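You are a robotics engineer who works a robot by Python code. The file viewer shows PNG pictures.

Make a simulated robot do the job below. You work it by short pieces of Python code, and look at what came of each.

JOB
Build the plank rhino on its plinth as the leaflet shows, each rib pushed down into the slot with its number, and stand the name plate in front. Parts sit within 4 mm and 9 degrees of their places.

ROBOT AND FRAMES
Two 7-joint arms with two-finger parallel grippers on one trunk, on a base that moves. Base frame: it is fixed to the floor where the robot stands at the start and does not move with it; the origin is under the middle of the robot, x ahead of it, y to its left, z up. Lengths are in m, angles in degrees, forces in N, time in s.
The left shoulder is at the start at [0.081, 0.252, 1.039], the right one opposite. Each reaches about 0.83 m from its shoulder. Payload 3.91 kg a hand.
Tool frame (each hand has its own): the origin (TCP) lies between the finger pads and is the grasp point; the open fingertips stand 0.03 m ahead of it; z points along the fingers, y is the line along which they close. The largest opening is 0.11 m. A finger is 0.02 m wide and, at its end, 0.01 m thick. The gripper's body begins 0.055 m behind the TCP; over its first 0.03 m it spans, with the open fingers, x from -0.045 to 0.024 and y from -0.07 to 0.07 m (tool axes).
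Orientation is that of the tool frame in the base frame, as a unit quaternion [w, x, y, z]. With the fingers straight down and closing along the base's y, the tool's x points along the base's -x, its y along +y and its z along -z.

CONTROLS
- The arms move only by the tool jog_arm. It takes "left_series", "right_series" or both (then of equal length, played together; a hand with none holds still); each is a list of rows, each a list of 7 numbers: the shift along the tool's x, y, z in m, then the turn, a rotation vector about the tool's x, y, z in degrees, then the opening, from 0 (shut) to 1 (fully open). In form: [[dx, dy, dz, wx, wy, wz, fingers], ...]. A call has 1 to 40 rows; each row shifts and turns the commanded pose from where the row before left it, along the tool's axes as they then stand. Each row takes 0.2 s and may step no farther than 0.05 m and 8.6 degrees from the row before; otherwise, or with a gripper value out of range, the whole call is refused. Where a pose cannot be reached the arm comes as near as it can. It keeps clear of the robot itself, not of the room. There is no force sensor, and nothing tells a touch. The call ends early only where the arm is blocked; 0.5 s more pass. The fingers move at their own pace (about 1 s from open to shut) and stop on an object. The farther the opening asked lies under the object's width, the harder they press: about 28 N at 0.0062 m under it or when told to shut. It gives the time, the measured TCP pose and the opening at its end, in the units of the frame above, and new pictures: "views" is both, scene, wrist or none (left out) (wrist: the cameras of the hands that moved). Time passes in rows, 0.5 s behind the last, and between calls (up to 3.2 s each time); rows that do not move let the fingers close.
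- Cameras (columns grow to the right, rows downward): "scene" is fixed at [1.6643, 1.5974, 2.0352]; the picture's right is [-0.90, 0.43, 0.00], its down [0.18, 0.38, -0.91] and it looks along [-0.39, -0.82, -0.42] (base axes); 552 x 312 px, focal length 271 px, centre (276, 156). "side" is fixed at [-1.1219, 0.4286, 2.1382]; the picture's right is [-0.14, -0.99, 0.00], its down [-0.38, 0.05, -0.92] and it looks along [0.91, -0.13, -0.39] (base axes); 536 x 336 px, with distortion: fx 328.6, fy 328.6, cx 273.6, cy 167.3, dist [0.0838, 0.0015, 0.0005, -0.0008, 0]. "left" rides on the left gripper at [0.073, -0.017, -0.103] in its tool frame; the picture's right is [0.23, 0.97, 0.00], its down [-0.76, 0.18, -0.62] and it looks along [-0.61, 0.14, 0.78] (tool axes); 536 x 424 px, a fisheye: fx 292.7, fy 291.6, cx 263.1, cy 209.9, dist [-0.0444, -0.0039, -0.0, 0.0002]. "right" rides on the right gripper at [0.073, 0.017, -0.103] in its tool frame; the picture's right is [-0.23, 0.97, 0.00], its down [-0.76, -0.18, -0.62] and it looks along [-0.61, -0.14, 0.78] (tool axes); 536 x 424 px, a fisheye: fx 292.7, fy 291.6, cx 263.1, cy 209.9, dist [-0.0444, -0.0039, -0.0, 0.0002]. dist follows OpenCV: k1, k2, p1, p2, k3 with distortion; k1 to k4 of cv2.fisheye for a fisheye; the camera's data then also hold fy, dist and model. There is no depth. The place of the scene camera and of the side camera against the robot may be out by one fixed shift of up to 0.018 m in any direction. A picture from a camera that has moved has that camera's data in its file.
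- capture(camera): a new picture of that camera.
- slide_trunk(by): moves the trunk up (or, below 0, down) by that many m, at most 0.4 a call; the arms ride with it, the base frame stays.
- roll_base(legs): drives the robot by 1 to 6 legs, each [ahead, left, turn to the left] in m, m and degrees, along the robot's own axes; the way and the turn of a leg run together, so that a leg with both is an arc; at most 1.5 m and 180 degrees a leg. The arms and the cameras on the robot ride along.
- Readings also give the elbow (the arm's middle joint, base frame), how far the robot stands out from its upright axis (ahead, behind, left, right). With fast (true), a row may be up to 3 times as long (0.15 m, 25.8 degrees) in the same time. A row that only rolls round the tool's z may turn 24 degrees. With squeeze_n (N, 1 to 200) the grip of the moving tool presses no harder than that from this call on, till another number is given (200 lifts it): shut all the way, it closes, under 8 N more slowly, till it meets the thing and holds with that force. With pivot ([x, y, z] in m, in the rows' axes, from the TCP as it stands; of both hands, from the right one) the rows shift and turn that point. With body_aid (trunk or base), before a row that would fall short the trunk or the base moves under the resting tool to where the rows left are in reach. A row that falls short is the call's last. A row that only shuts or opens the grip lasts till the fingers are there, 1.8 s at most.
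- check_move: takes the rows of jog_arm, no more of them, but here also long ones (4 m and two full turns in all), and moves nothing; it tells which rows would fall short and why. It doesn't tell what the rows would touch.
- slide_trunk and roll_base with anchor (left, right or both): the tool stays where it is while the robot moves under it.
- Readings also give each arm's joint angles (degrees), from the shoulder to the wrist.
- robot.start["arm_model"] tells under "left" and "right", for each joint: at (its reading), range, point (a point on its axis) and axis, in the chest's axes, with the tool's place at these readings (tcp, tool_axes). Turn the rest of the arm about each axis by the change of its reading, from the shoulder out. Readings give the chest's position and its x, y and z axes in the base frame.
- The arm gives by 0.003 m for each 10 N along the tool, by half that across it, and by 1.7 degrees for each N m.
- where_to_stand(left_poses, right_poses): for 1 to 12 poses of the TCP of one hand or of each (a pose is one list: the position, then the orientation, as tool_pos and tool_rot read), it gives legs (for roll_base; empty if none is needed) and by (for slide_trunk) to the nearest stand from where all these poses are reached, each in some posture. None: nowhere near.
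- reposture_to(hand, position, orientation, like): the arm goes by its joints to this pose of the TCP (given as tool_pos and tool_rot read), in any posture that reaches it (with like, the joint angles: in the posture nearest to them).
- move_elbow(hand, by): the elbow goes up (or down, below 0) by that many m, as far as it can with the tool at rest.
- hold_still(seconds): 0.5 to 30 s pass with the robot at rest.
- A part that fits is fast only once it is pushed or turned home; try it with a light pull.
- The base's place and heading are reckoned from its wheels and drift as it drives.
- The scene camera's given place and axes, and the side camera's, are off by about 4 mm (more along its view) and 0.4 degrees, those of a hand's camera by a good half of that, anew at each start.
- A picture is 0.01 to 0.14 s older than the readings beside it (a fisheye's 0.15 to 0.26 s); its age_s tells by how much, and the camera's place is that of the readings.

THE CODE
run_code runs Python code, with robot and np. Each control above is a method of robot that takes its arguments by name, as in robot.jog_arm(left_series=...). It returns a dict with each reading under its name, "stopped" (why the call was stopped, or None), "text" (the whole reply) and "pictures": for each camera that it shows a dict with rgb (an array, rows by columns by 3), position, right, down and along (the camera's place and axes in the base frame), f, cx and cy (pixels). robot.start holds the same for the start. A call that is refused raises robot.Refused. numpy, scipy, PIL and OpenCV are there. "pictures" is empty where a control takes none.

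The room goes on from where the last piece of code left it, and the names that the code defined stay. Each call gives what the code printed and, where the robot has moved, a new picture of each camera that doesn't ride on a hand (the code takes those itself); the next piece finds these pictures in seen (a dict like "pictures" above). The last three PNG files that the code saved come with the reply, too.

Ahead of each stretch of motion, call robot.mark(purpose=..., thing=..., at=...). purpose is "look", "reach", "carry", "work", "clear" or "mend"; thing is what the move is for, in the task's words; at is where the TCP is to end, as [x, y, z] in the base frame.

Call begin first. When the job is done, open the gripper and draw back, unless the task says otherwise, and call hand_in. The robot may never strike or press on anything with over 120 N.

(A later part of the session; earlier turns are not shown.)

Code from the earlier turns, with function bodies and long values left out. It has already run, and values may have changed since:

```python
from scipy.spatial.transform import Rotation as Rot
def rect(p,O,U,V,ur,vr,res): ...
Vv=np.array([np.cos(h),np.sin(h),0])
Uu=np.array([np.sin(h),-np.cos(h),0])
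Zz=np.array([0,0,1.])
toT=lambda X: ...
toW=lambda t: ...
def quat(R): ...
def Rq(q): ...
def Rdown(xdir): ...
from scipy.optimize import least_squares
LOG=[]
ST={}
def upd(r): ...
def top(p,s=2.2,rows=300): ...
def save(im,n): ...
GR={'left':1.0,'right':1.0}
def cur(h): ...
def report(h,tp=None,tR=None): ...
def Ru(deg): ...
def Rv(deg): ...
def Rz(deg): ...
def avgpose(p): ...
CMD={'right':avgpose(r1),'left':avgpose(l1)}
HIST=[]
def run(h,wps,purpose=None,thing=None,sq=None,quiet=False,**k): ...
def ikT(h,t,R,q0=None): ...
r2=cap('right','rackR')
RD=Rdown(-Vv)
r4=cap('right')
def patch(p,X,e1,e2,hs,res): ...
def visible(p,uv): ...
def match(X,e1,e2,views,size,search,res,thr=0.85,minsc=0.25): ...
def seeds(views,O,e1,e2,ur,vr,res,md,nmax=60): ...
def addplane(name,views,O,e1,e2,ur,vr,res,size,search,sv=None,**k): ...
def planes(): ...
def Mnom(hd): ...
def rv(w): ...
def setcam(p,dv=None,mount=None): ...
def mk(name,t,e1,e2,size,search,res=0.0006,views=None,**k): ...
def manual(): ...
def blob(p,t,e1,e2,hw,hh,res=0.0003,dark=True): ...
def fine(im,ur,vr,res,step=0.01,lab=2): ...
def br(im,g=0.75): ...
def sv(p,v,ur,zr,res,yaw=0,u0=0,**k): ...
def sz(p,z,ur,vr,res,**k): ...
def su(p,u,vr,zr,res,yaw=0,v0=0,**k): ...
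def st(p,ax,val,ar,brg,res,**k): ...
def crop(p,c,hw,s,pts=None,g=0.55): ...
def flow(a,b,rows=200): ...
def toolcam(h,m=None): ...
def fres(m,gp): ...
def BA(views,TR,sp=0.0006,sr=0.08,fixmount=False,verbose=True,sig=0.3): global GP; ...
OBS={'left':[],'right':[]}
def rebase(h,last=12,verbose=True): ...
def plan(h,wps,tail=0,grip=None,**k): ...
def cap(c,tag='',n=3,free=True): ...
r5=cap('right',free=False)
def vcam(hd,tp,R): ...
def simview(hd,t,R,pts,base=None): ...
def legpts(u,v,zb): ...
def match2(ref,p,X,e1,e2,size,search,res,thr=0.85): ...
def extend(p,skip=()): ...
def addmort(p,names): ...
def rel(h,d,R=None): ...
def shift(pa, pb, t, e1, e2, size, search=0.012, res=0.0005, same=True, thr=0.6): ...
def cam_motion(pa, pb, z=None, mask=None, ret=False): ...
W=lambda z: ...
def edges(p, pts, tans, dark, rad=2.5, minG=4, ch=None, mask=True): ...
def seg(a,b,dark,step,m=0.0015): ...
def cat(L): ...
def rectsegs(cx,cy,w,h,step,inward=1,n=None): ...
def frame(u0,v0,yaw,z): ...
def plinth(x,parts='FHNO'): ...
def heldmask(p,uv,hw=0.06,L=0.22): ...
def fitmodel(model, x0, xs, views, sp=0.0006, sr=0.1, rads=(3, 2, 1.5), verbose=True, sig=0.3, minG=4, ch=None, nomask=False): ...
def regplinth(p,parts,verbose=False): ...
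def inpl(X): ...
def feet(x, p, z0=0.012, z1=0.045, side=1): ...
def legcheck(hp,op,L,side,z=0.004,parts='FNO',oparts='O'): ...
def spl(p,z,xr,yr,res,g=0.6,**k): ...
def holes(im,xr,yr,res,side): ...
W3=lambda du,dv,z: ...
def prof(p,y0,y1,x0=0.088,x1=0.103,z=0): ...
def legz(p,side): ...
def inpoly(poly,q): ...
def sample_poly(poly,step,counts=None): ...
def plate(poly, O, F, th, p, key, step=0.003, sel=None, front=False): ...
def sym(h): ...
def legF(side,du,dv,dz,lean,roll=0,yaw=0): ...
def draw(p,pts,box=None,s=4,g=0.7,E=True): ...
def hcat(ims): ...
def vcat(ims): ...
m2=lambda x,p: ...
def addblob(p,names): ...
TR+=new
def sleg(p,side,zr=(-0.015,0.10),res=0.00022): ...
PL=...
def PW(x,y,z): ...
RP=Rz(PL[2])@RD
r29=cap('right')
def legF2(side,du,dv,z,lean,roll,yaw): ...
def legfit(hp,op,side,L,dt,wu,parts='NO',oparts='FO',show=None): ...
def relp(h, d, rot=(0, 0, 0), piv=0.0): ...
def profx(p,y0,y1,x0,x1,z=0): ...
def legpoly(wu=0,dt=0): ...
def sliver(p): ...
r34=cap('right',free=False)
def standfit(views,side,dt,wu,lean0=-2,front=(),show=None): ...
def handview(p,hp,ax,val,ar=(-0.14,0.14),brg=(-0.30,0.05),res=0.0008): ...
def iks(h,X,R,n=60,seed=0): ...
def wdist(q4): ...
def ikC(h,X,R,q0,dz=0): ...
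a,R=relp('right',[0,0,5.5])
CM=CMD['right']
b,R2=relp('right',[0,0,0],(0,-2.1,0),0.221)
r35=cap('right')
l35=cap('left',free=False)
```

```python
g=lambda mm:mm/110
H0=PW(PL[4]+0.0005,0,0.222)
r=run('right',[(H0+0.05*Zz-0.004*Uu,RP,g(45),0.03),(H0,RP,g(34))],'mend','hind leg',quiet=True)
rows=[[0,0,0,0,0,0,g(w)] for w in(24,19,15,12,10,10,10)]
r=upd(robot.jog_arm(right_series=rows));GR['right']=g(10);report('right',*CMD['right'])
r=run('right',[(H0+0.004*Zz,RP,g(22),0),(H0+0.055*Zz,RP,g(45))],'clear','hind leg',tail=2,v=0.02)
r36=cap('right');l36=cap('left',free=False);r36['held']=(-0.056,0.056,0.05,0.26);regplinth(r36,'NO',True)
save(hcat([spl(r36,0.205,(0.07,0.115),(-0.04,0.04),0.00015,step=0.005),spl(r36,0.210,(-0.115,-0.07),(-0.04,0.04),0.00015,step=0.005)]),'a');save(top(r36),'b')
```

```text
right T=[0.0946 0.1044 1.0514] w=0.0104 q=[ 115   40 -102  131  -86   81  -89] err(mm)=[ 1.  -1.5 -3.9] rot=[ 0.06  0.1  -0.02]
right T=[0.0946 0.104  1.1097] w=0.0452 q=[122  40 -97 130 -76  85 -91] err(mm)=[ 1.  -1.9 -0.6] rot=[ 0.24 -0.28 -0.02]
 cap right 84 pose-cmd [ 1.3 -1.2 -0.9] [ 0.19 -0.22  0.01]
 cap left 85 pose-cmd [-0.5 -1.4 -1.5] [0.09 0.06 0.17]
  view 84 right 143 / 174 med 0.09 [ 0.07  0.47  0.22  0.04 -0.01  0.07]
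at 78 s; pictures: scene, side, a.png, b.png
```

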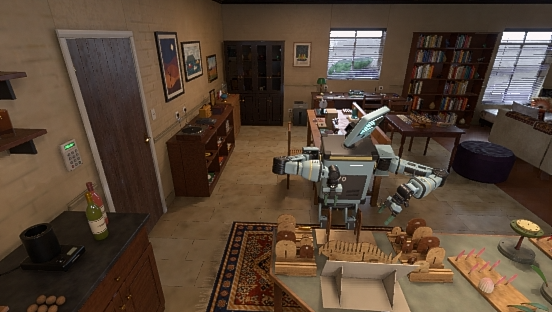

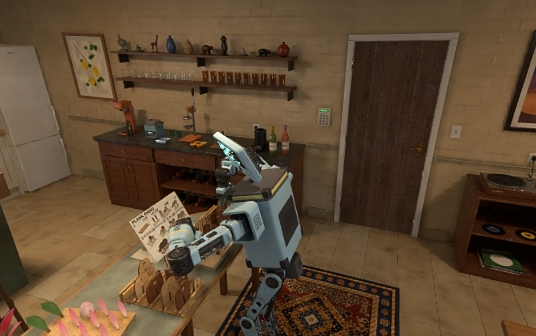

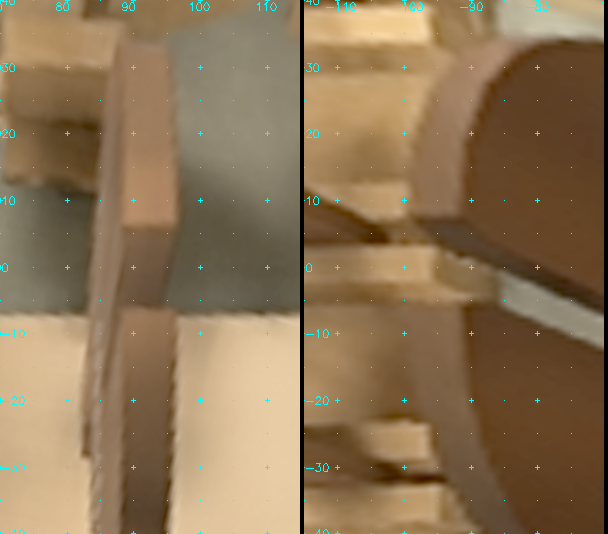

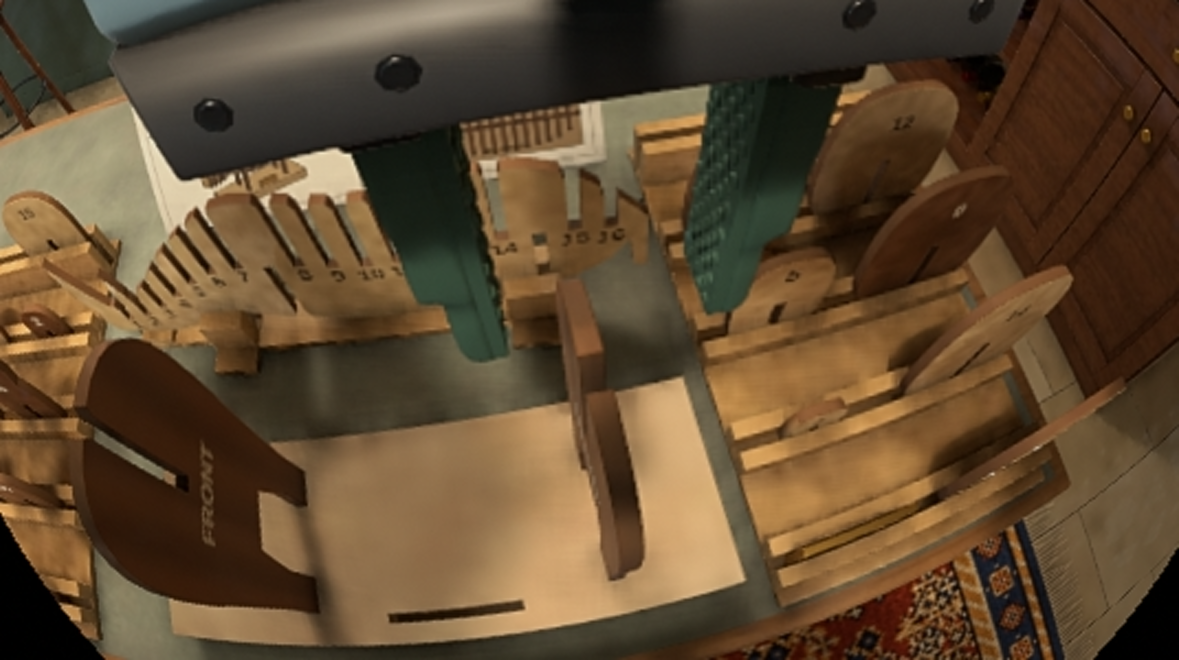

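```python
GT=[np.eye(3),np.zeros(3)]   # odometry -> model frame
RAW={}
def upd(r):
    for k,v in r.items():
        if k not in('pictures','text'): RAW[k]=v
    ST.update(RAW);Q,t=GT
    for h in('left','right'):
        ST[h+'_tool_pos']=Q@np.array(RAW[h+'_tool_pos'])+t;ST[h+'_tool_rot']=quat(Q@Rq(RAW[h+'_tool_rot']))
    ST['chest position']=Q@np.array(RAW['chest position'])+t;ST['chest axes']=(Q@np.array(RAW['chest axes']).T).T
    return r
RAW.update(ST)
def cap(c,tag='',n=3,free=True,quiet=False):
    ps=[robot.capture(camera=c)['pictures'][c] for i in range(n)]
    p=ps[-1];p['rgb']=np.round(np.mean([q['rgb'] for q in ps],axis=0)).astype(np.uint8);p['cam']=c;p['tag']=tag
    if c in('left','right'):
        p['position']=GT[0]@p['position']+GT[1]
        for k in('right','down','along'): p[k]=GT[0]@p[k]
        p['tp'],p['tR']=cur(c);p['w']=ST[c+'_grip_width'];p['q']=ST[c+'_joint angles'];p['cmd']=CMD[c]
        p['ap'],p['aR']=avgpose(p);setcam(p)
        if not quiet: print(' cap',c,len(LOG),'pose-cmd',((toT(p['P'])-toT(CMD[c][0]))*1000).round(1),np.degrees(np.array([Uu,Vv,Zz])@Rot.from_matrix(p['R']@CMD[c][1].T).as_rotvec()).round(2))
        if free: OBS[c].append([CMD[c],(p['P'],p['R'])])
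    p['id']=len(LOG);LOG.append(p);return p
def moveframe(Q,t):
    for h in CMD:
        CMD[h]=(Q@CMD[h][0]+t,Q@CMD[h][1])
        for o in OBS[h]: o[0]=(Q@o[0][0]+t,Q@o[0][1]);o[1]=(Q@o[1][0]+t,Q@o[1][1])
def roll(leg):
    b0=RAW['robot x, y, heading'];r=upd(robot.roll_base(legs=[leg]));b1=RAW['robot x, y, heading'];print(b0,b1,r['stopped'])
    Q=Rz(b1[2]-b0[2]);t=np.r_[b1[:2],0]-Q@np.r_[b0[:2],0];G,g0=GT
    moveframe(G@Q@G.T,G@(t-Q@G.T@g0)+g0);report('left',*CMD['left']);report('right',*CMD['right'])
rebase('right',6)
robot.mark(purpose='reach',thing='name plate',at=[float(x) for x in toW([0.238,0.027,0.863])])
roll([-0.13,0,0])
r37=cap('right',free=False);l37=cap('left',free=False)
save(top(r37,1.8),'a');save(top(l37,1.8),'b')
```

```text
rebase right [ 0.41 -1.41 -0.35] [-0.04 -0.16  0.06] res 1.8
[0.5034, 0.2602, 60.9] [0.445, 0.149, 61.1] None
left T=[-0.2426 -0.0205  1.0175] w=0.1089 q=[ 88  69 -82 134  94 -64 -29] err(mm)=[ 1.1 -4.2 -2.3] rot=[ 0.19  0.11 -0.15]
right T=[ 0.0945 -0.0244  1.1096] w=0.0452 q=[122  40 -97 130 -76  85 -91] err(mm)=[-1.1 -4.3 -0.7] rot=[ 0.2  -0.11 -0.44]
 cap right 86 pose-cmd [-0.9 -4.1  0. ] [ 0.14 -0.07 -0.36]
 cap left 87 pose-cmd [ 0.5 -3.6 -1.4] [ 0.24  0.13 -0.1 ]
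at 79 s; pictures: scene, side, a.png, b.png
```

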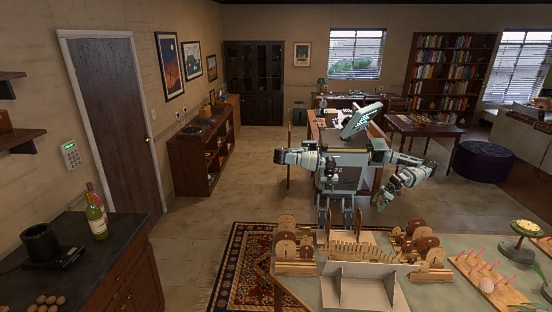

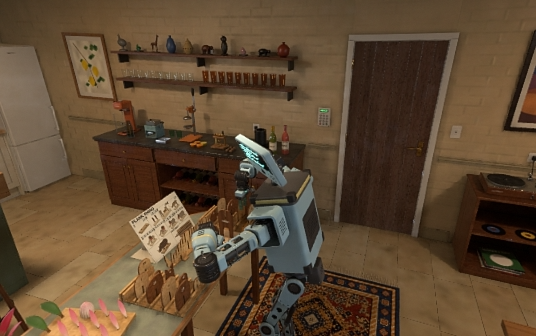

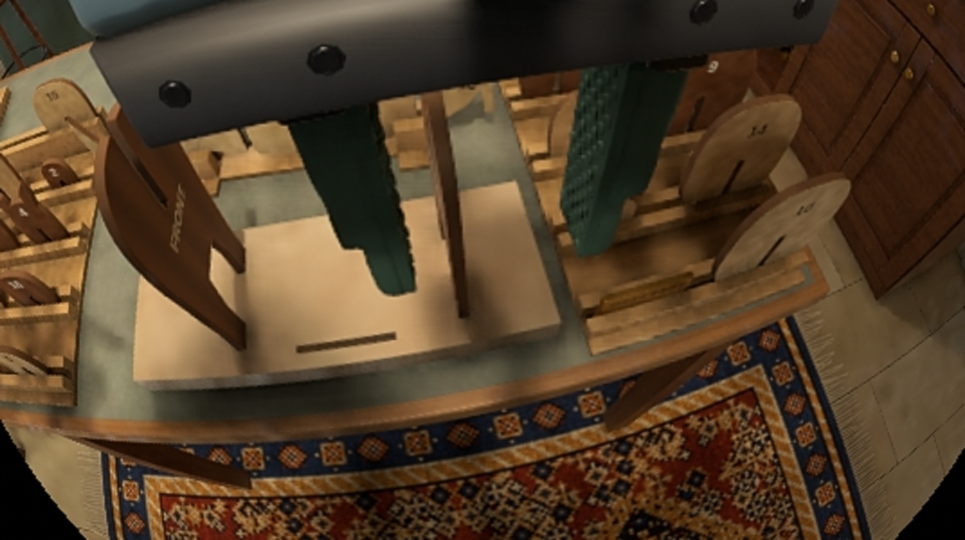

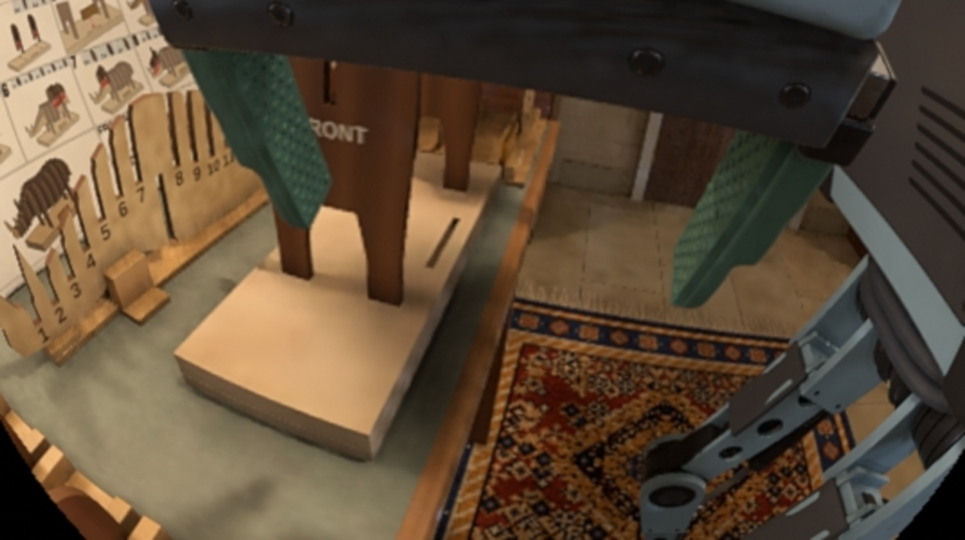

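```python
def reframe(ps,parts):
    for p,pa in zip(ps,parts): fitmodel(lambda x,q:plinth(PL,pa),[0],[0],[p],sp=0.004,sr=0.25,rads=(6,4,2.5,1.5))
    c=np.mean([p['ap'] for p in ps],axis=0)
    def f(x): return np.concatenate([np.r_[(Rz(x[2])@(p['ap']-c)+c+[x[0],x[1],0]-p['P'])[:2]/0.0008,np.degrees(Rot.from_matrix(Rz(x[2])@p['aR']@p['R'].T).as_rotvec()[2])/0.12] for p in ps])
    x=least_squares(f,np.zeros(3),x_scale=[1e-3,1e-3,0.1]).x;Q=Rz(x[2]);t=c+[x[0],x[1],0]-Q@c;print('frame',x,f(x).round(1))
    GT[0],GT[1]=Q@GT[0],Q@GT[1]+t;upd({})
    for p in ps:
        P_,R_=p['P'],p['R'];p['ap'],p['aR']=Q@p['ap']+t,Q@p['aR'];p['dv']=np.r_[P_-p['ap'],Rot.from_matrix(R_@p['aR'].T).as_rotvec()];setcam(p)
def carrycmd(h,old,new):
    # the arm did not move in the robot: carry the commanded pose along with the tool's measured shift
    Q=Rz(np.degrees(Rot.from_matrix(new['R']@old['R'].T).as_rotvec()[2]));t=new['P']-Q@old['P'];t[2]=0
    CMD[h]=(Q@old['cmd'][0]+t,Q@old['cmd'][1]);OBS[h]=[[CMD[h],(new['P'],new['R'])]];report(h,*CMD[h])
reframe([r37,l37],['NO','NO'])
regplinth(l36,'O');carrycmd('left',l36,l37);r36['cmd']=(r36['cmd'][0]+np.array([0,0,-0.00035])+0.00041*Uu*0,r36['cmd'][1]);carrycmd('right',r36,r37)
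save(vcat([hcat([sz(p,0.848,(0.18,0.33),(0.01,0.07),0.00025,step=0.005,lab=4) for p in(r36,r37)]),hcat([sv(p,0.037,(0.18,0.33),(0.80,0.87),0.00025,step=0.005,lab=4) for p in(r37,r34)]),hcat([sv(p,0.042,(0.18,0.33),(0.80,0.87),0.00025,step=0.005,lab=4) for p in(r4,r5)])]),'a')
```

```text
view 86 right 135 / 174 med 0.10 [ 0.74  2.35 -1.06 -0.14  0.    0.08]
  view 87 left 131 / 174 med 0.09 [-0.21  3.87 -2.37 -0.08 -0.05 -0.06]
frame [ 0.0003  0.0031 -0.0166] [-0.6  0.9 -0.8  0.6 -0.9  0.4]
left T=[-0.2438 -0.0176  1.0175] w=0.1089 q=[ 88  69 -82 134  94 -64 -29] err(mm)=[ 0.4 -1.6 -2.3] rot=[0.19 0.11 0.15]
right T=[ 0.0933 -0.0216  1.1096] w=0.0452 q=[122  40 -97 130 -76  85 -91] err(mm)=[ 0.2 -0.6 -0.3] rot=[ 0.24 -0.28 -0.1 ]
at 79 s; pictures: a.png
```

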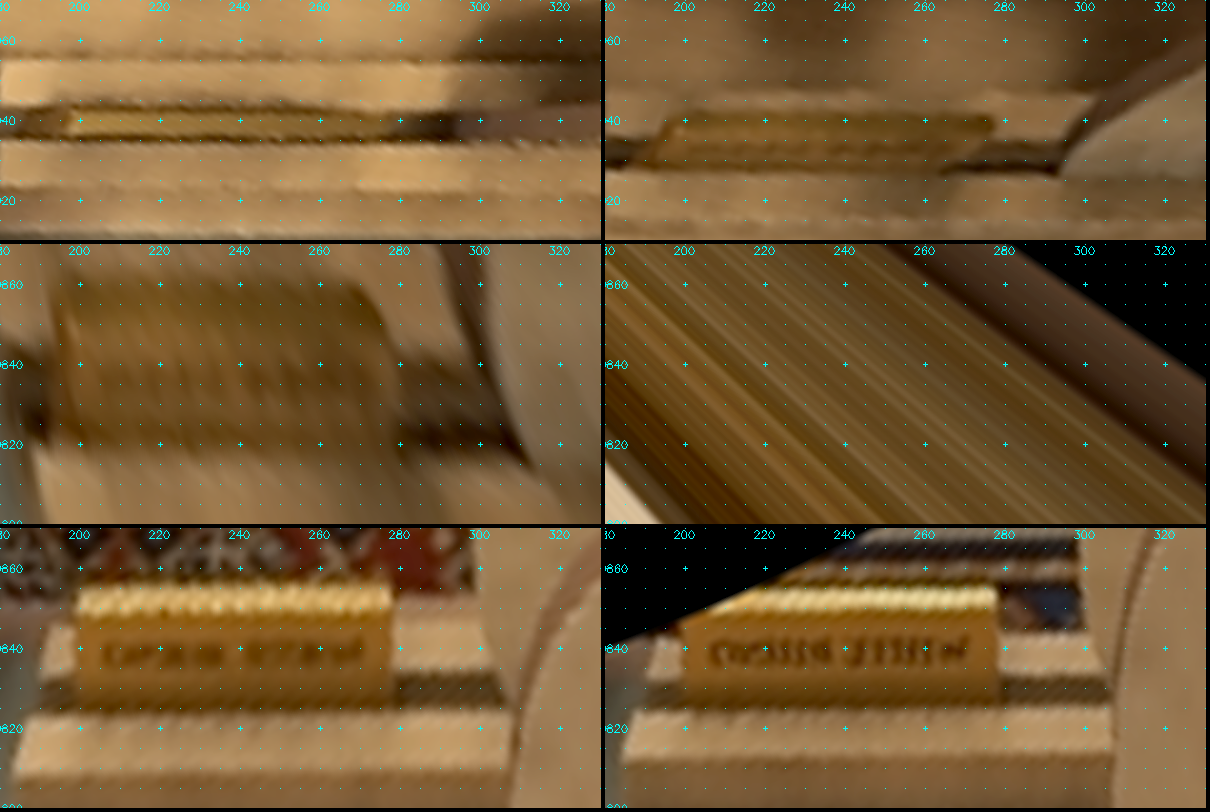

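```python
RN=Rz(-0.5)@Ru(30)@RD;GN=toW([0.2385,0.0266,0.8645])
r=run('right',[(toW([0.16,-0.01,1.0]),Ru(14)@RD,g(75),0.08),(GN-RN[:,2]*0.035,RN,g(90))],'reach','name plate',tail=2,v=0.035)
r38=cap('right');save(top(r38),'b')
save(hcat([sv(r38,0.0365,(0.18,0.33),(0.80,0.87),0.00025,step=0.005,lab=4),sz(r38,0.8485,(0.18,0.33),(0.01,0.07),0.00025,step=0.005,lab=4)]),'a')
```

```text
right T=[0.2419 0.0108 0.8942] w=0.0890 q=[  96   67 -123  136 -156   64  -88] err(mm)=[ 3.6  1.7 -0.6] rot=[-0.09 -0.11  0.08]
 cap right 88 pose-cmd [ 3.3  1.3 -0. ] [-0.04 -0.08  0.06]
at 82 s; pictures: scene, side, b.png, a.png
```

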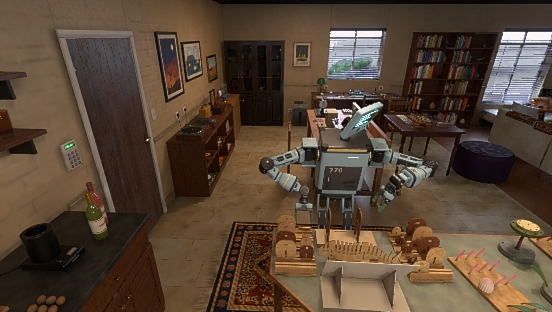

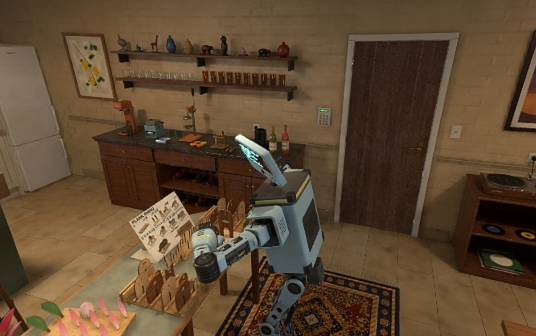

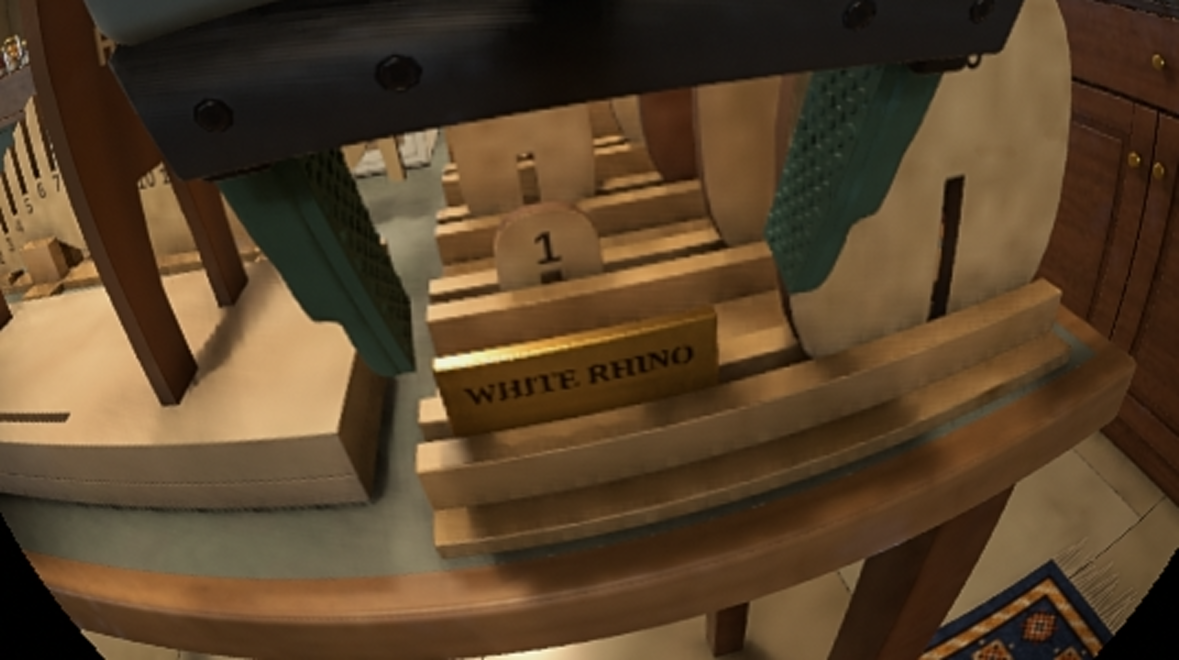

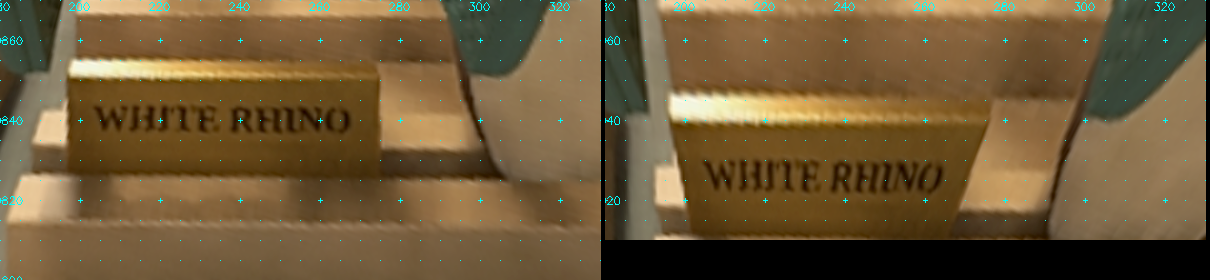

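```python
d=toW([0.2364,0.029,0.8650])-r38['P'];a=CMD['right'][0]+d
r=run('right',[(a-RN[:,2]*0.014,RN,g(89),0.005),(a,RN,g(88))],'reach','name plate',v=0.012,grip=0,tail=1)
r39=cap('right',free=False);save(top(r39),'b')
```

```text
right T=[0.2352 0.029  0.8639] w=0.0796 q=[  93   62 -122  130 -158   61  -86] err(mm)=[ 2.1  1.3 -1.1] rot=[-0.04 -0.02  0.11]
 cap right 89 pose-cmd [ 2.8  1.5 -0.2] [-0.02 -0.03  0.09]
at 84 s; pictures: scene, side, b.png
```

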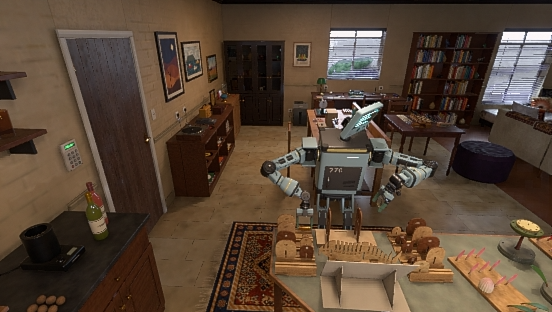

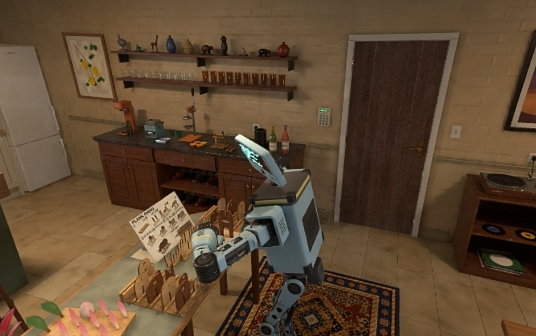

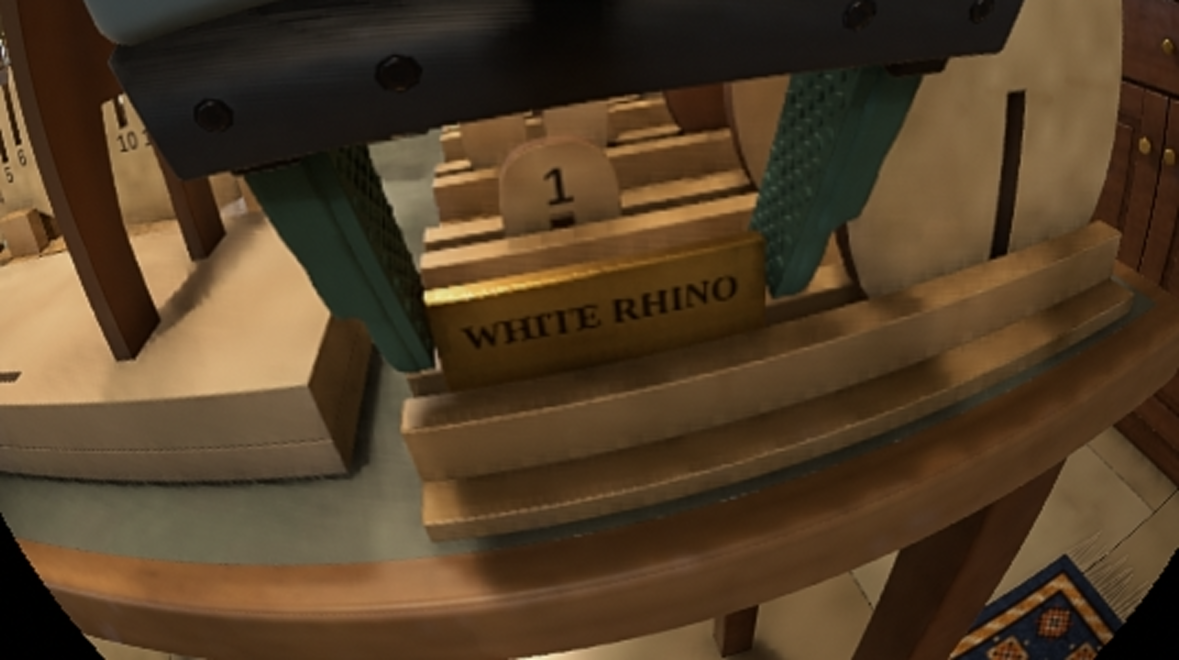

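```python
p0,R0=CMD['right'];RN2=Rz(PL[2])@Ru(30)@RD
tgt=PW(PL[12]-0.0015,PL[13]-0.0128-0.001,0.012+0.0565)
r=run('right',[(p0+0.03*Zz,R0,0,0.0),(p0+0.052*Zz-0.014*Vv-0.01*Uu,R0,0,0.015),(toW([0.03,0.015,0.915]),RN2,0,0.025),(tgt,RN2,0)],'carry','name plate',tail=2,v=0.03)
r40=cap('right');l40=cap('left',free=False);save(top(r40),'a');save(top(l40),'b')
```

```text
right T=[-0.0014  0.0393  0.902 ] w=0.0796 q=[  90   19 -109  119 -142   86  -70] err(mm)=[ 2.7 -0.7  0.2] rot=[-0.04 -0.02  0.22]
 cap right 90 pose-cmd [ 2.9 -0.5  0.5] [-0.04 -0.02  0.22]
 cap left 91 pose-cmd [-0.  -0.3 -2.1] [0.21 0.19 0.19]
at 87 s; pictures: scene, side, a.png, b.png
```

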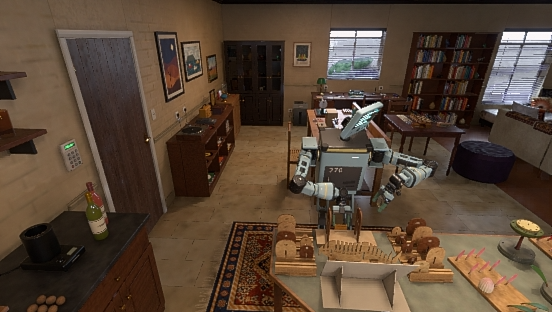

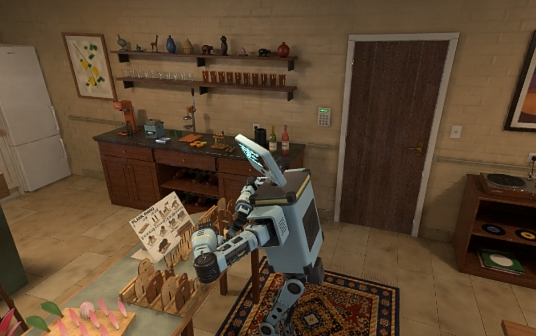

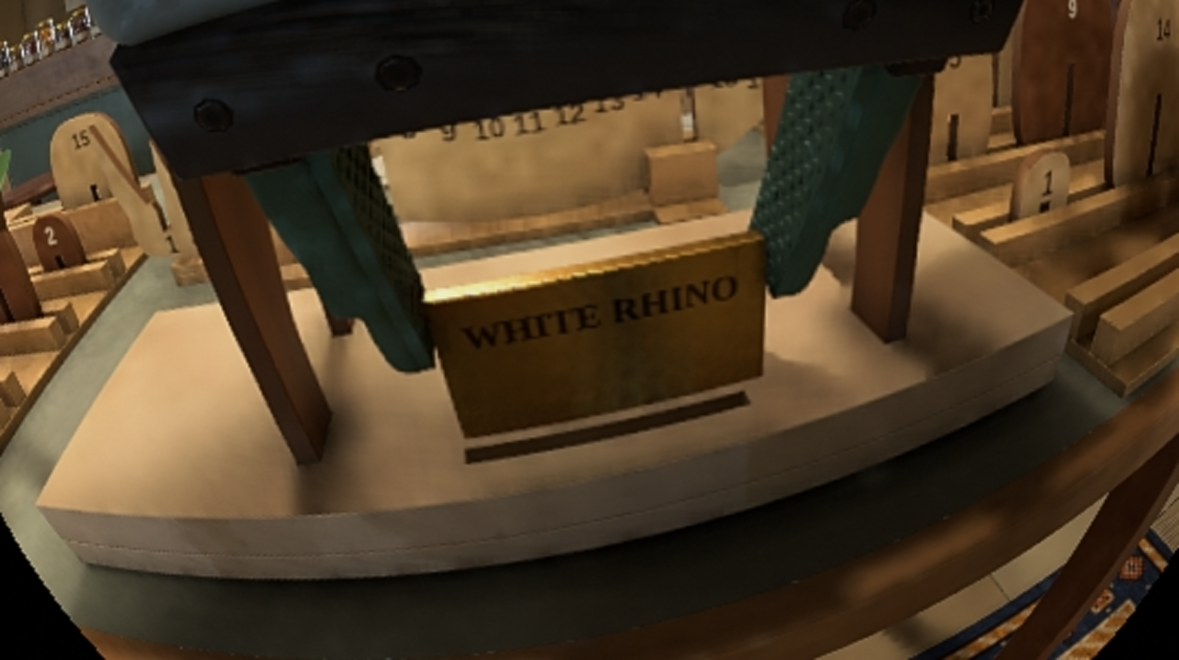

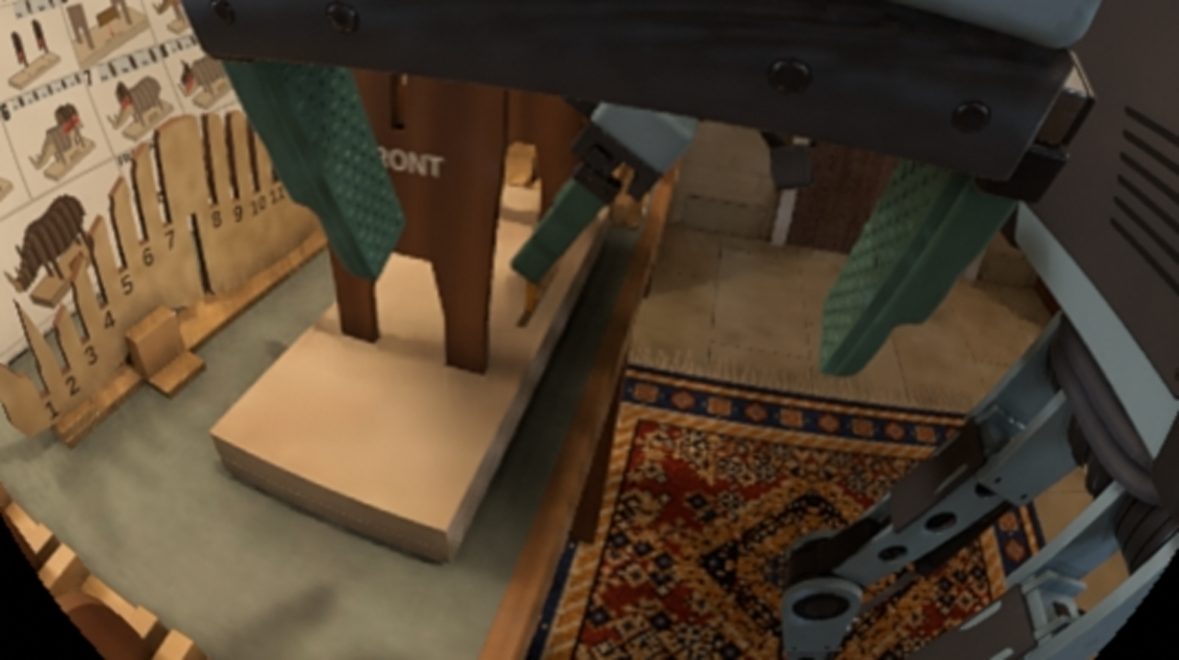

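```python
def platemodel(x,p,ends=(0.002,0.02)):
    # x: du,dv,z,pitch(about u),roll(about v),yaw,H,Wd ; front face edges
    O,F=frame(*PL[:4]);R=F@rv(np.radians(x[3:6]));c=PW(PL[12]+x[0],PL[13]+x[1],x[2]);w=x[7]/2;H=x[6];y=-0.0025
    z0=max(ends[0],0.002-ZP)
    if p['cam']=='right':
        L=[seg([-w,y,z0],[-w,y,0.024],[1,0,0],0.0015,0),seg([w,y,z0],[w,y,0.024],[-1,0,0],0.0015,0)]
        if ZP>0.006: L+=[[a*1 for a in s] for s in [(np.c_[np.linspace(-0.9,0.9,30)*w,np.full(30,y),np.zeros(30)],np.tile([1.,0,0],(30,1)),np.tile([0,0,1.],(30,1)))]]
        L+=[(np.c_[np.linspace(-0.9,0.6,30)*w,np.full(30,y),np.full(30,H)],np.tile([1.,0,0],(30,1)),np.tile([0,0,-1.],(30,1)))]
    else:
        L=[seg([-w,-y,0.003],[-w,-y,0.02],[0,-1,0],0.002,0)]
    a,t,d=cat(L);return c+a@R.T,t@R.T,d@R.T
regplinth(r40,'NO',True);regplinth(l40,'O',True)
ZP=0.012
x,sd=fitmodel(platemodel,[0.001,-0.001,0.012,0,0,0,0.040,0.0798],[2e-3,3e-3,3e-3,0.5,0.5,0.5,2e-3,1e-4],[r40,l40],sp=0,rads=(5,3,1.5),nomask=True)
u=np.array([1e3]*3+[1]*3+[1e3]*2);print(x*u,sd*u,sep='\n');XP=x
E0=r40['E'];im=draw(r40,np.r_[platemodel(x,r40)[0],plinth(PL,'N')[0]],s=6)
save(hcat([im,draw(l40,np.r_[platemodel(x,l40)[0],plinth(PL,'N')[0]],s=10)]),'a')
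print(inpl(r40['P'])*1e3)
```

```text
view 90 right 141 / 174 med 0.16 [-0.69 -2.7  -0.54 -0.07 -0.06  0.04]
  view 91 left 92 / 140 med 0.08 [-1.92 -1.74 -0.23 -0.03 -0.01 -0.09]
  view 90 right 90 / 90 med 0.12 [-0.69 -2.7  -0.54 -0.07 -0.06  0.04]
  view 91 left 9 / 9 med 0.11 [-1.92 -1.74 -0.23 -0.03 -0.01 -0.09]
[ 2.2438 -4.2876 12.5788  0.2277  0.1037 -0.0374 41.4531 79.8254]
[0.0424 0.1567 0.1357 0.4167 0.1384 0.1761 0.2089 0.0887]
[ -0.7859 -70.0298  68.5083]
at 87 s; pictures: a.png
```

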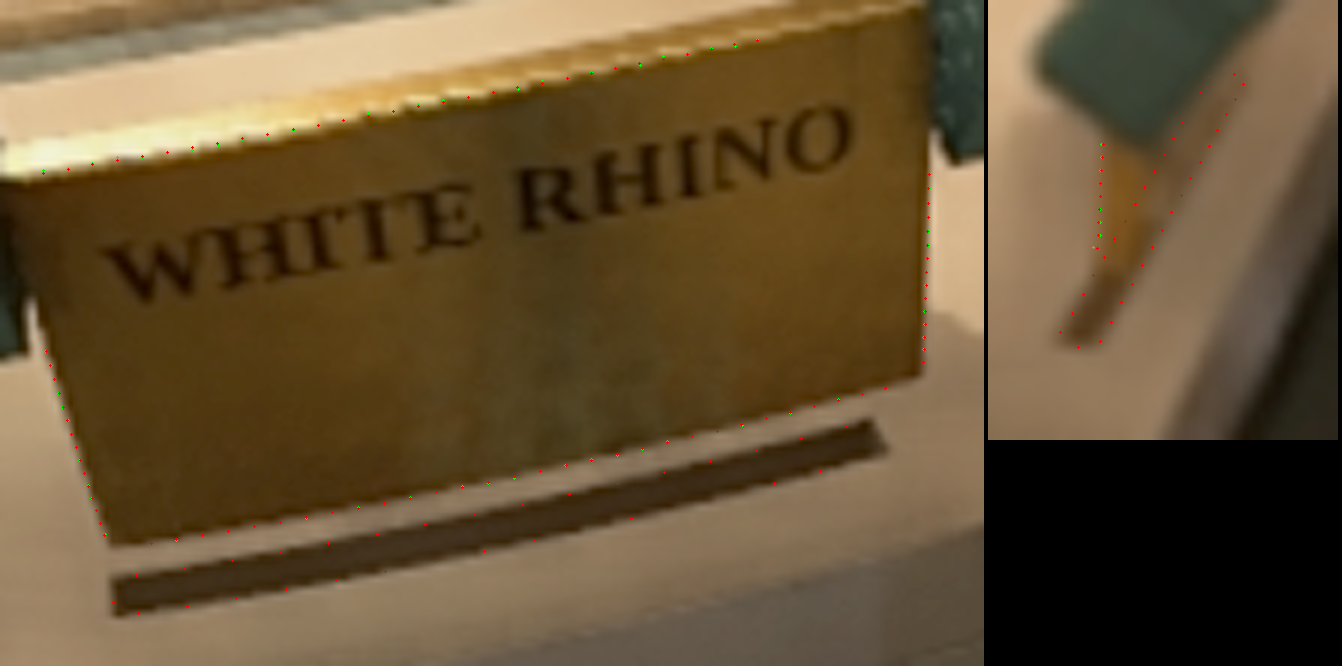

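```python
def slotm(x,p):
    L=rectsegs(x[0],x[1],x[2],x[3],0,1,(30,2));a,t,d=cat(L);O,F=frame(*PL[:4]);R=F@Rz(x[4]);c=np.array([x[0],x[1],0]);return O+F@c+(a-c)@R.T,t@R.T,d@R.T
xs_,sd=fitmodel(slotm,list(PL[12:16])+[0],[1e-3]*4+[0.3],[r40],sp=0,nomask=True);print(xs_*[1e3,1e3,1e3,1e3,1],PL[12:16]*1e3)
du=XP[0]-(xs_[0]-PL[12]);dv=XP[1]-(xs_[1]-PL[13]);print(du,dv)
a,R=relp('right',[-du*1e3,-dv*1e3,-5.5]);b,R=relp('right',[-du*1e3,-dv*1e3,-9])
r=run('right',[(a,R,0,0.002),(b,R,0)],'carry','name plate',v=0.003,tail=1)
r41=cap('right');l41=cap('left',free=False)
def slotfront(x,p):
    a,t,d=plinth(PL,'O');O,F=frame(*PL[:4]);s=rectsegs(xs_[0],xs_[1],xs_[2],xs_[3],0,1,(30,2))[2]
    return np.r_[a,O+s[0]@F.T],np.r_[t,s[1]@F.T],np.r_[d,s[2]@F.T]
def platefit(rp,lp,z):
    global ZP
    fitmodel(slotfront,[0],[0],[rp],sp=0.002,sr=0.12,rads=(4,2.5,1.5));regplinth(lp,'O');ZP=z
    d=inpl(rp['P']+rp['R']@PIN)-[xs_[0],xs_[1],0];print('kin',d*1e3)
    x0=np.r_[d+[xs_[0]-PL[12],xs_[1]-PL[13],0],XP[3:]]
    x,sd=fitmodel(platemodel,x0,[2e-3,3e-3,3e-3,0.3,0.3,0.3,0,0],[rp,lp],sp=0,rads=(3,1.5),nomask=True,verbose=False)
    print('fit',(x[:3]-[xs_[0]-PL[12],xs_[1]-PL[13],0])*1e3,x[3:6]);return x
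PIN=r40['R'].T@(PW(PL[12]+XP[0],PL[13]+XP[1],XP[2])-r40['P'])
x=platefit(r41,l41,0.003)
save(draw(r41,platemodel(x,r41)[0],s=7),'a')
```

```text
view 90 right 64 / 64 med 0.08 [-0.69 -2.7  -0.54 -0.07 -0.06  0.04]
[ -2.7748 -52.9903  81.1161   6.4331  -0.0064] [ -2.8973 -53.0716  80.5213   5.7869]
0.0021212941640633416 -0.004368941352016195
right T=[-0.0025  0.0449  0.8917] w=0.0796 q=[  89   19 -110  117 -143   84  -71] err(mm)=[ 3.6  0.4 -1.1] rot=[-0.13  0.04  0.24]
 cap right 92 pose-cmd [ 3.4  0.9 -1.4] [-0.14 -0.    0.24]
 cap left 93 pose-cmd [-0.3 -0.7 -1.4] [0.21 0.19 0.19]
  view 92 right 104 / 170 med 0.11 [-1.92 -2.69 -0.54 -0.01 -0.05  0.03]
kin [-0.6365  0.7887  1.6087]
fit [-0.6228  0.7162  1.7574] [0.3863 0.2357 0.191 ]
at 89 s; pictures: scene, side, a.png
```

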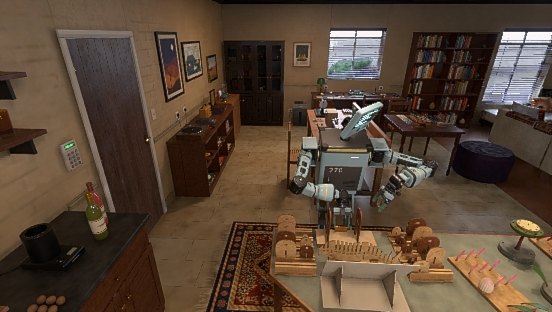

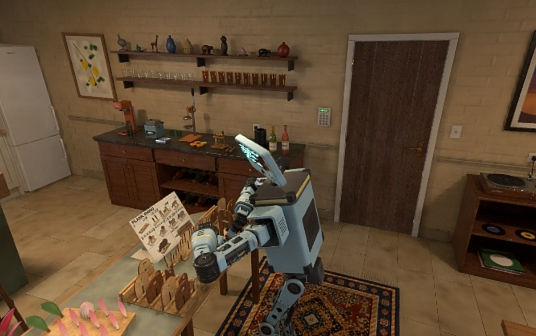

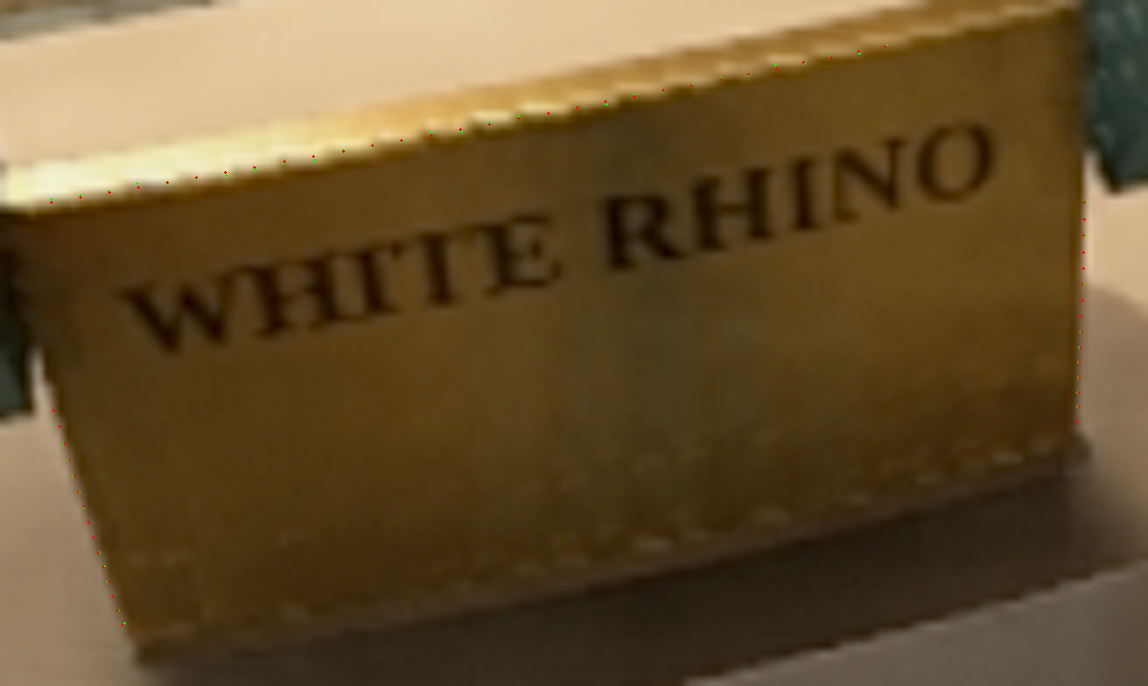

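```python
a,R=relp('right',[0.5,-0.6,-3.0]);b,R=relp('right',[1.5,-1.8,-3.6])
r=run('right',[(a,R,0,0),(b,R,0)],'carry','name plate',v=0.001,ease=False,tail=1)
r42=cap('right',free=False);l42=cap('left',free=False)
x=platefit(r42,l42,0.0)
```

```text
right T=[-0.0015  0.0432  0.8877] w=0.0796 q=[  89   19 -110  117 -144   84  -71] err(mm)=[ 3.2  0.6 -1.5] rot=[-0.04 -0.02  0.22]
 cap right 94 pose-cmd [ 2.8  1.1 -1.1] [-0.04  0.02  0.25]
 cap left 95 pose-cmd [-0.4 -0.7 -1.6] [0.2  0.19 0.19]
  view 94 right 102 / 170 med 0.08 [-1.31 -1.36 -0.04 -0.15 -0.07  0.03]
kin [ 0.1977  0.5483 -1.1958]
fit [ 0.1699  0.5164 -1.0891] [ 0.3348  0.1126 -0.0603]
at 90 s; pictures: scene, side
```

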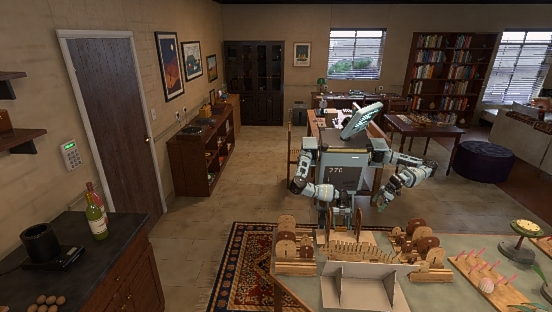

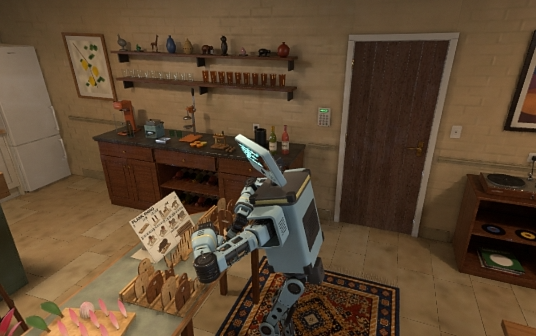

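```python
a,R=relp('right',[-0.3,0.3,-4.0])
r=run('right',[(a,R,0)],'carry','name plate',v=0.002,tail=1)
r43=cap('right',free=False);l43=cap('left',free=False)
x=platefit(r43,l43,-0.004)
if x[2]<-0.0035:
    a,R=relp('right',[-0.2,0.3,-(18+x[2]*1e3)-1.5])
    r=run('right',[(a,R,0)],'work','name plate',v=0.004,tail=1)
    r44=cap('right',free=False);l44=cap('left',free=False);x=platefit(r44,l44,-0.018);save(top(r44),'a')
```

```text
right T=[-0.0016  0.0435  0.8855] w=0.0796 q=[  89   19 -110  116 -144   84  -71] err(mm)=[3.4 0.5 0.3] rot=[-0.02  0.01  0.13]
 cap right 96 pose-cmd [3.1 0.9 0.5] [-0.05 -0.01  0.17]
 cap left 97 pose-cmd [-0.3 -0.8 -1.5] [0.21 0.19 0.19]
  view 96 right 106 / 170 med 0.11 [-1.32 -1.88 -1.2  -0.08 -0.01  0.07]
kin [ 0.3977  0.2678 -4.7226]
fit [ 0.3924  0.0838 -4.5832] [0.2678 0.2517 0.2137]
right T=[-0.002   0.0444  0.8725] w=0.0796 q=[  88   18 -111  115 -145   83  -70] err(mm)=[3.2 1.1 2.3] rot=[ 0.02 -0.14  0.08]
 cap right 98 pose-cmd [2.2 1.3 1.8] [ 0.05 -0.08  0.17]
 cap left 99 pose-cmd [-0.2 -1.1 -1.5] [0.21 0.19 0.19]
  view 98 right 100 / 170 med 0.12 [-0.88 -2.75 -0.82 -0.02 -0.08 -0.01]
kin [  0.2672   0.5605 -17.8958]
fit [  0.2784   0.413  -17.8642] [ 0.2379  0.0276 -0.1694]
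at 93 s; pictures: scene, side, a.png
```

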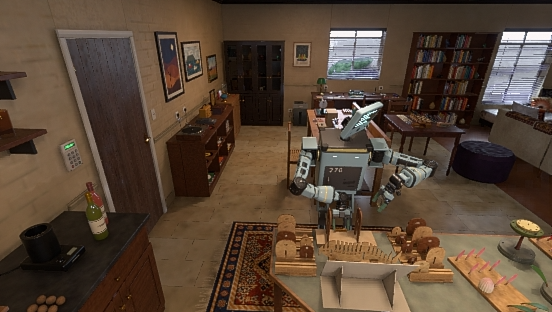

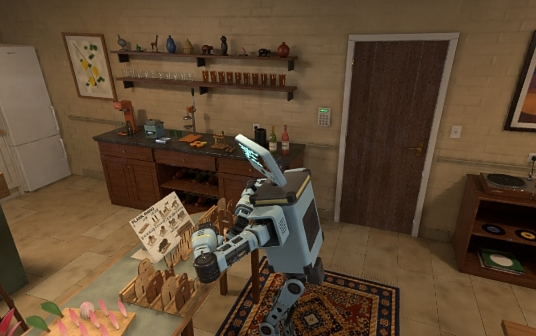

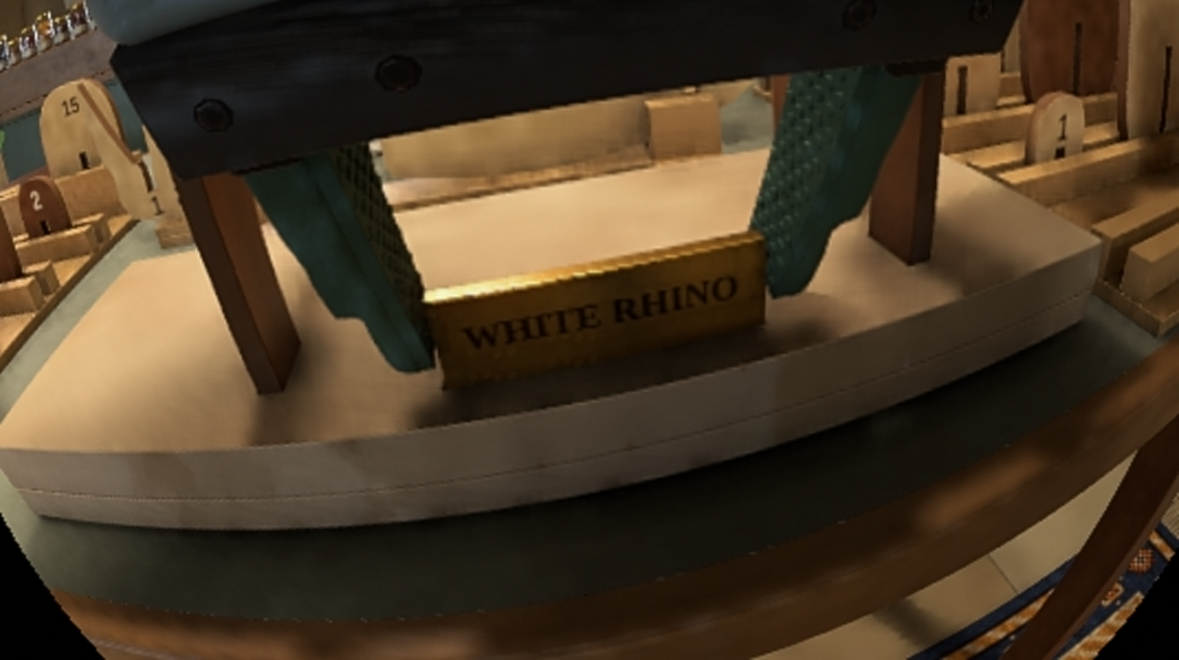

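```python
a,R=relp('right',[0,0,-3.5])
r=run('right',[(a,R,0)],'work','name plate',v=0.003,tail=1)
r45=cap('right',free=False);l45=cap('left',free=False);x=platefit(r45,l45,-0.018)
a,R=relp('right',[0,0,4.5])
r=run('right',[(a,R,0)],'clear','name plate',v=0.006,grip=g(90),quiet=True)
print(ikT('right',[0.26,0.05,1.06],Rv(28)@Rdown(Uu),[100,60,-90,130,-90,70,-170]))
```

```text
right T=[-0.002   0.0442  0.8725] w=0.0796 q=[  88   18 -111  115 -146   83  -70] err(mm)=[3.1 1.  5.8] rot=[ 0.35 -0.08  0.16]
 cap right 100 pose-cmd [3.1 0.7 5.7] [ 0.28 -0.07  0.16]
 cap left 101 pose-cmd [-0.9 -1.7 -1.9] [0.12 0.14 0.16]
  view 100 right 102 / 170 med 0.12 [-1.07 -2.15 -1.25 -0.09 -0.01  0.11]
kin [  0.592    0.5501 -17.9132]
fit [  0.6066   0.3757 -17.9212] [ 0.2373  0.0447 -0.144 ]
(array([  49.,   60.,  -21.,  115.,  -84.,   97., -172.]), np.float64(0.1962), 0, array([ 0.49, -0.2 ,  1.11]))
at 94 s; pictures: scene, side
```

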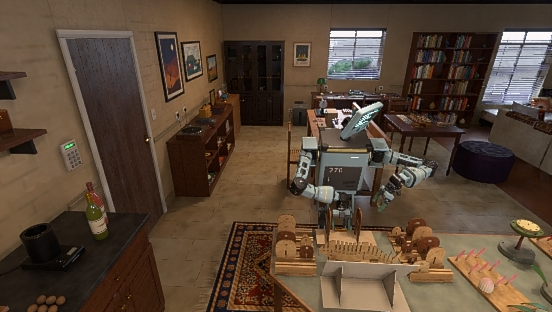

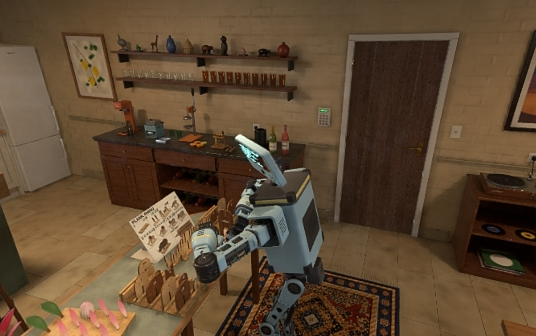

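```python
X=np.array([toT(t['X']) for t in TR if t['name']=='spine']);print(X.round(4))
def srect(p,sp,ar=(-0.22,0.28),zr=(0.80,0.97),res=0.00033,back=False,**k):
    # sp: u,v of the fore slot centre (mid plane), yaw, lean ; front face
    F=Rz(sp[2])@np.c_[Uu,Vv,Zz];F=F@rv([np.radians(sp[3]),0,0]);O=toW([sp[0],sp[1],0.88])-0.88*F[:,2]+(0.004 if back else -0.004)*F[:,1]
    return fine(br(rect(p,O,F[:,0],F[:,2],ar,zr,res),0.7),ar,zr,res,**k)
SP=[-0.0893,0.2885,-3.6,0]
save(vcat([srect(p,SP) for p in(r35,r36,l37)]),'a')
save(vcat([srect(p,SP) for p in(r29,r40,r2)]),'b')
```

```text
[[-0.2432  0.2941  0.8996]
 [-0.1705  0.2982  0.8469]
 [-0.1575  0.2841  0.8818]
 [-0.1977  0.2929  0.8475]
 [-0.1425  0.2761  0.8972]
 [-0.248   0.2902  0.8409]
 [-0.203   0.2963  0.8293]
 [-0.2213  0.295   0.8382]
 [-0.1115  0.2812  0.8924]
 [-0.1592  0.2885  0.8623]
 [-0.1928  0.3016  0.8843]
 [-0.1605  0.3183  0.8725]
 [-0.1714  0.2883  0.8336]
 [-0.1157  0.2813  0.8762]
 [-0.1381  0.2822  0.8774]
 [ 0.1466  0.2672  0.8772]
 [ 0.1372  0.267   0.8674]]
at 94 s; pictures: a.png, b.png
```

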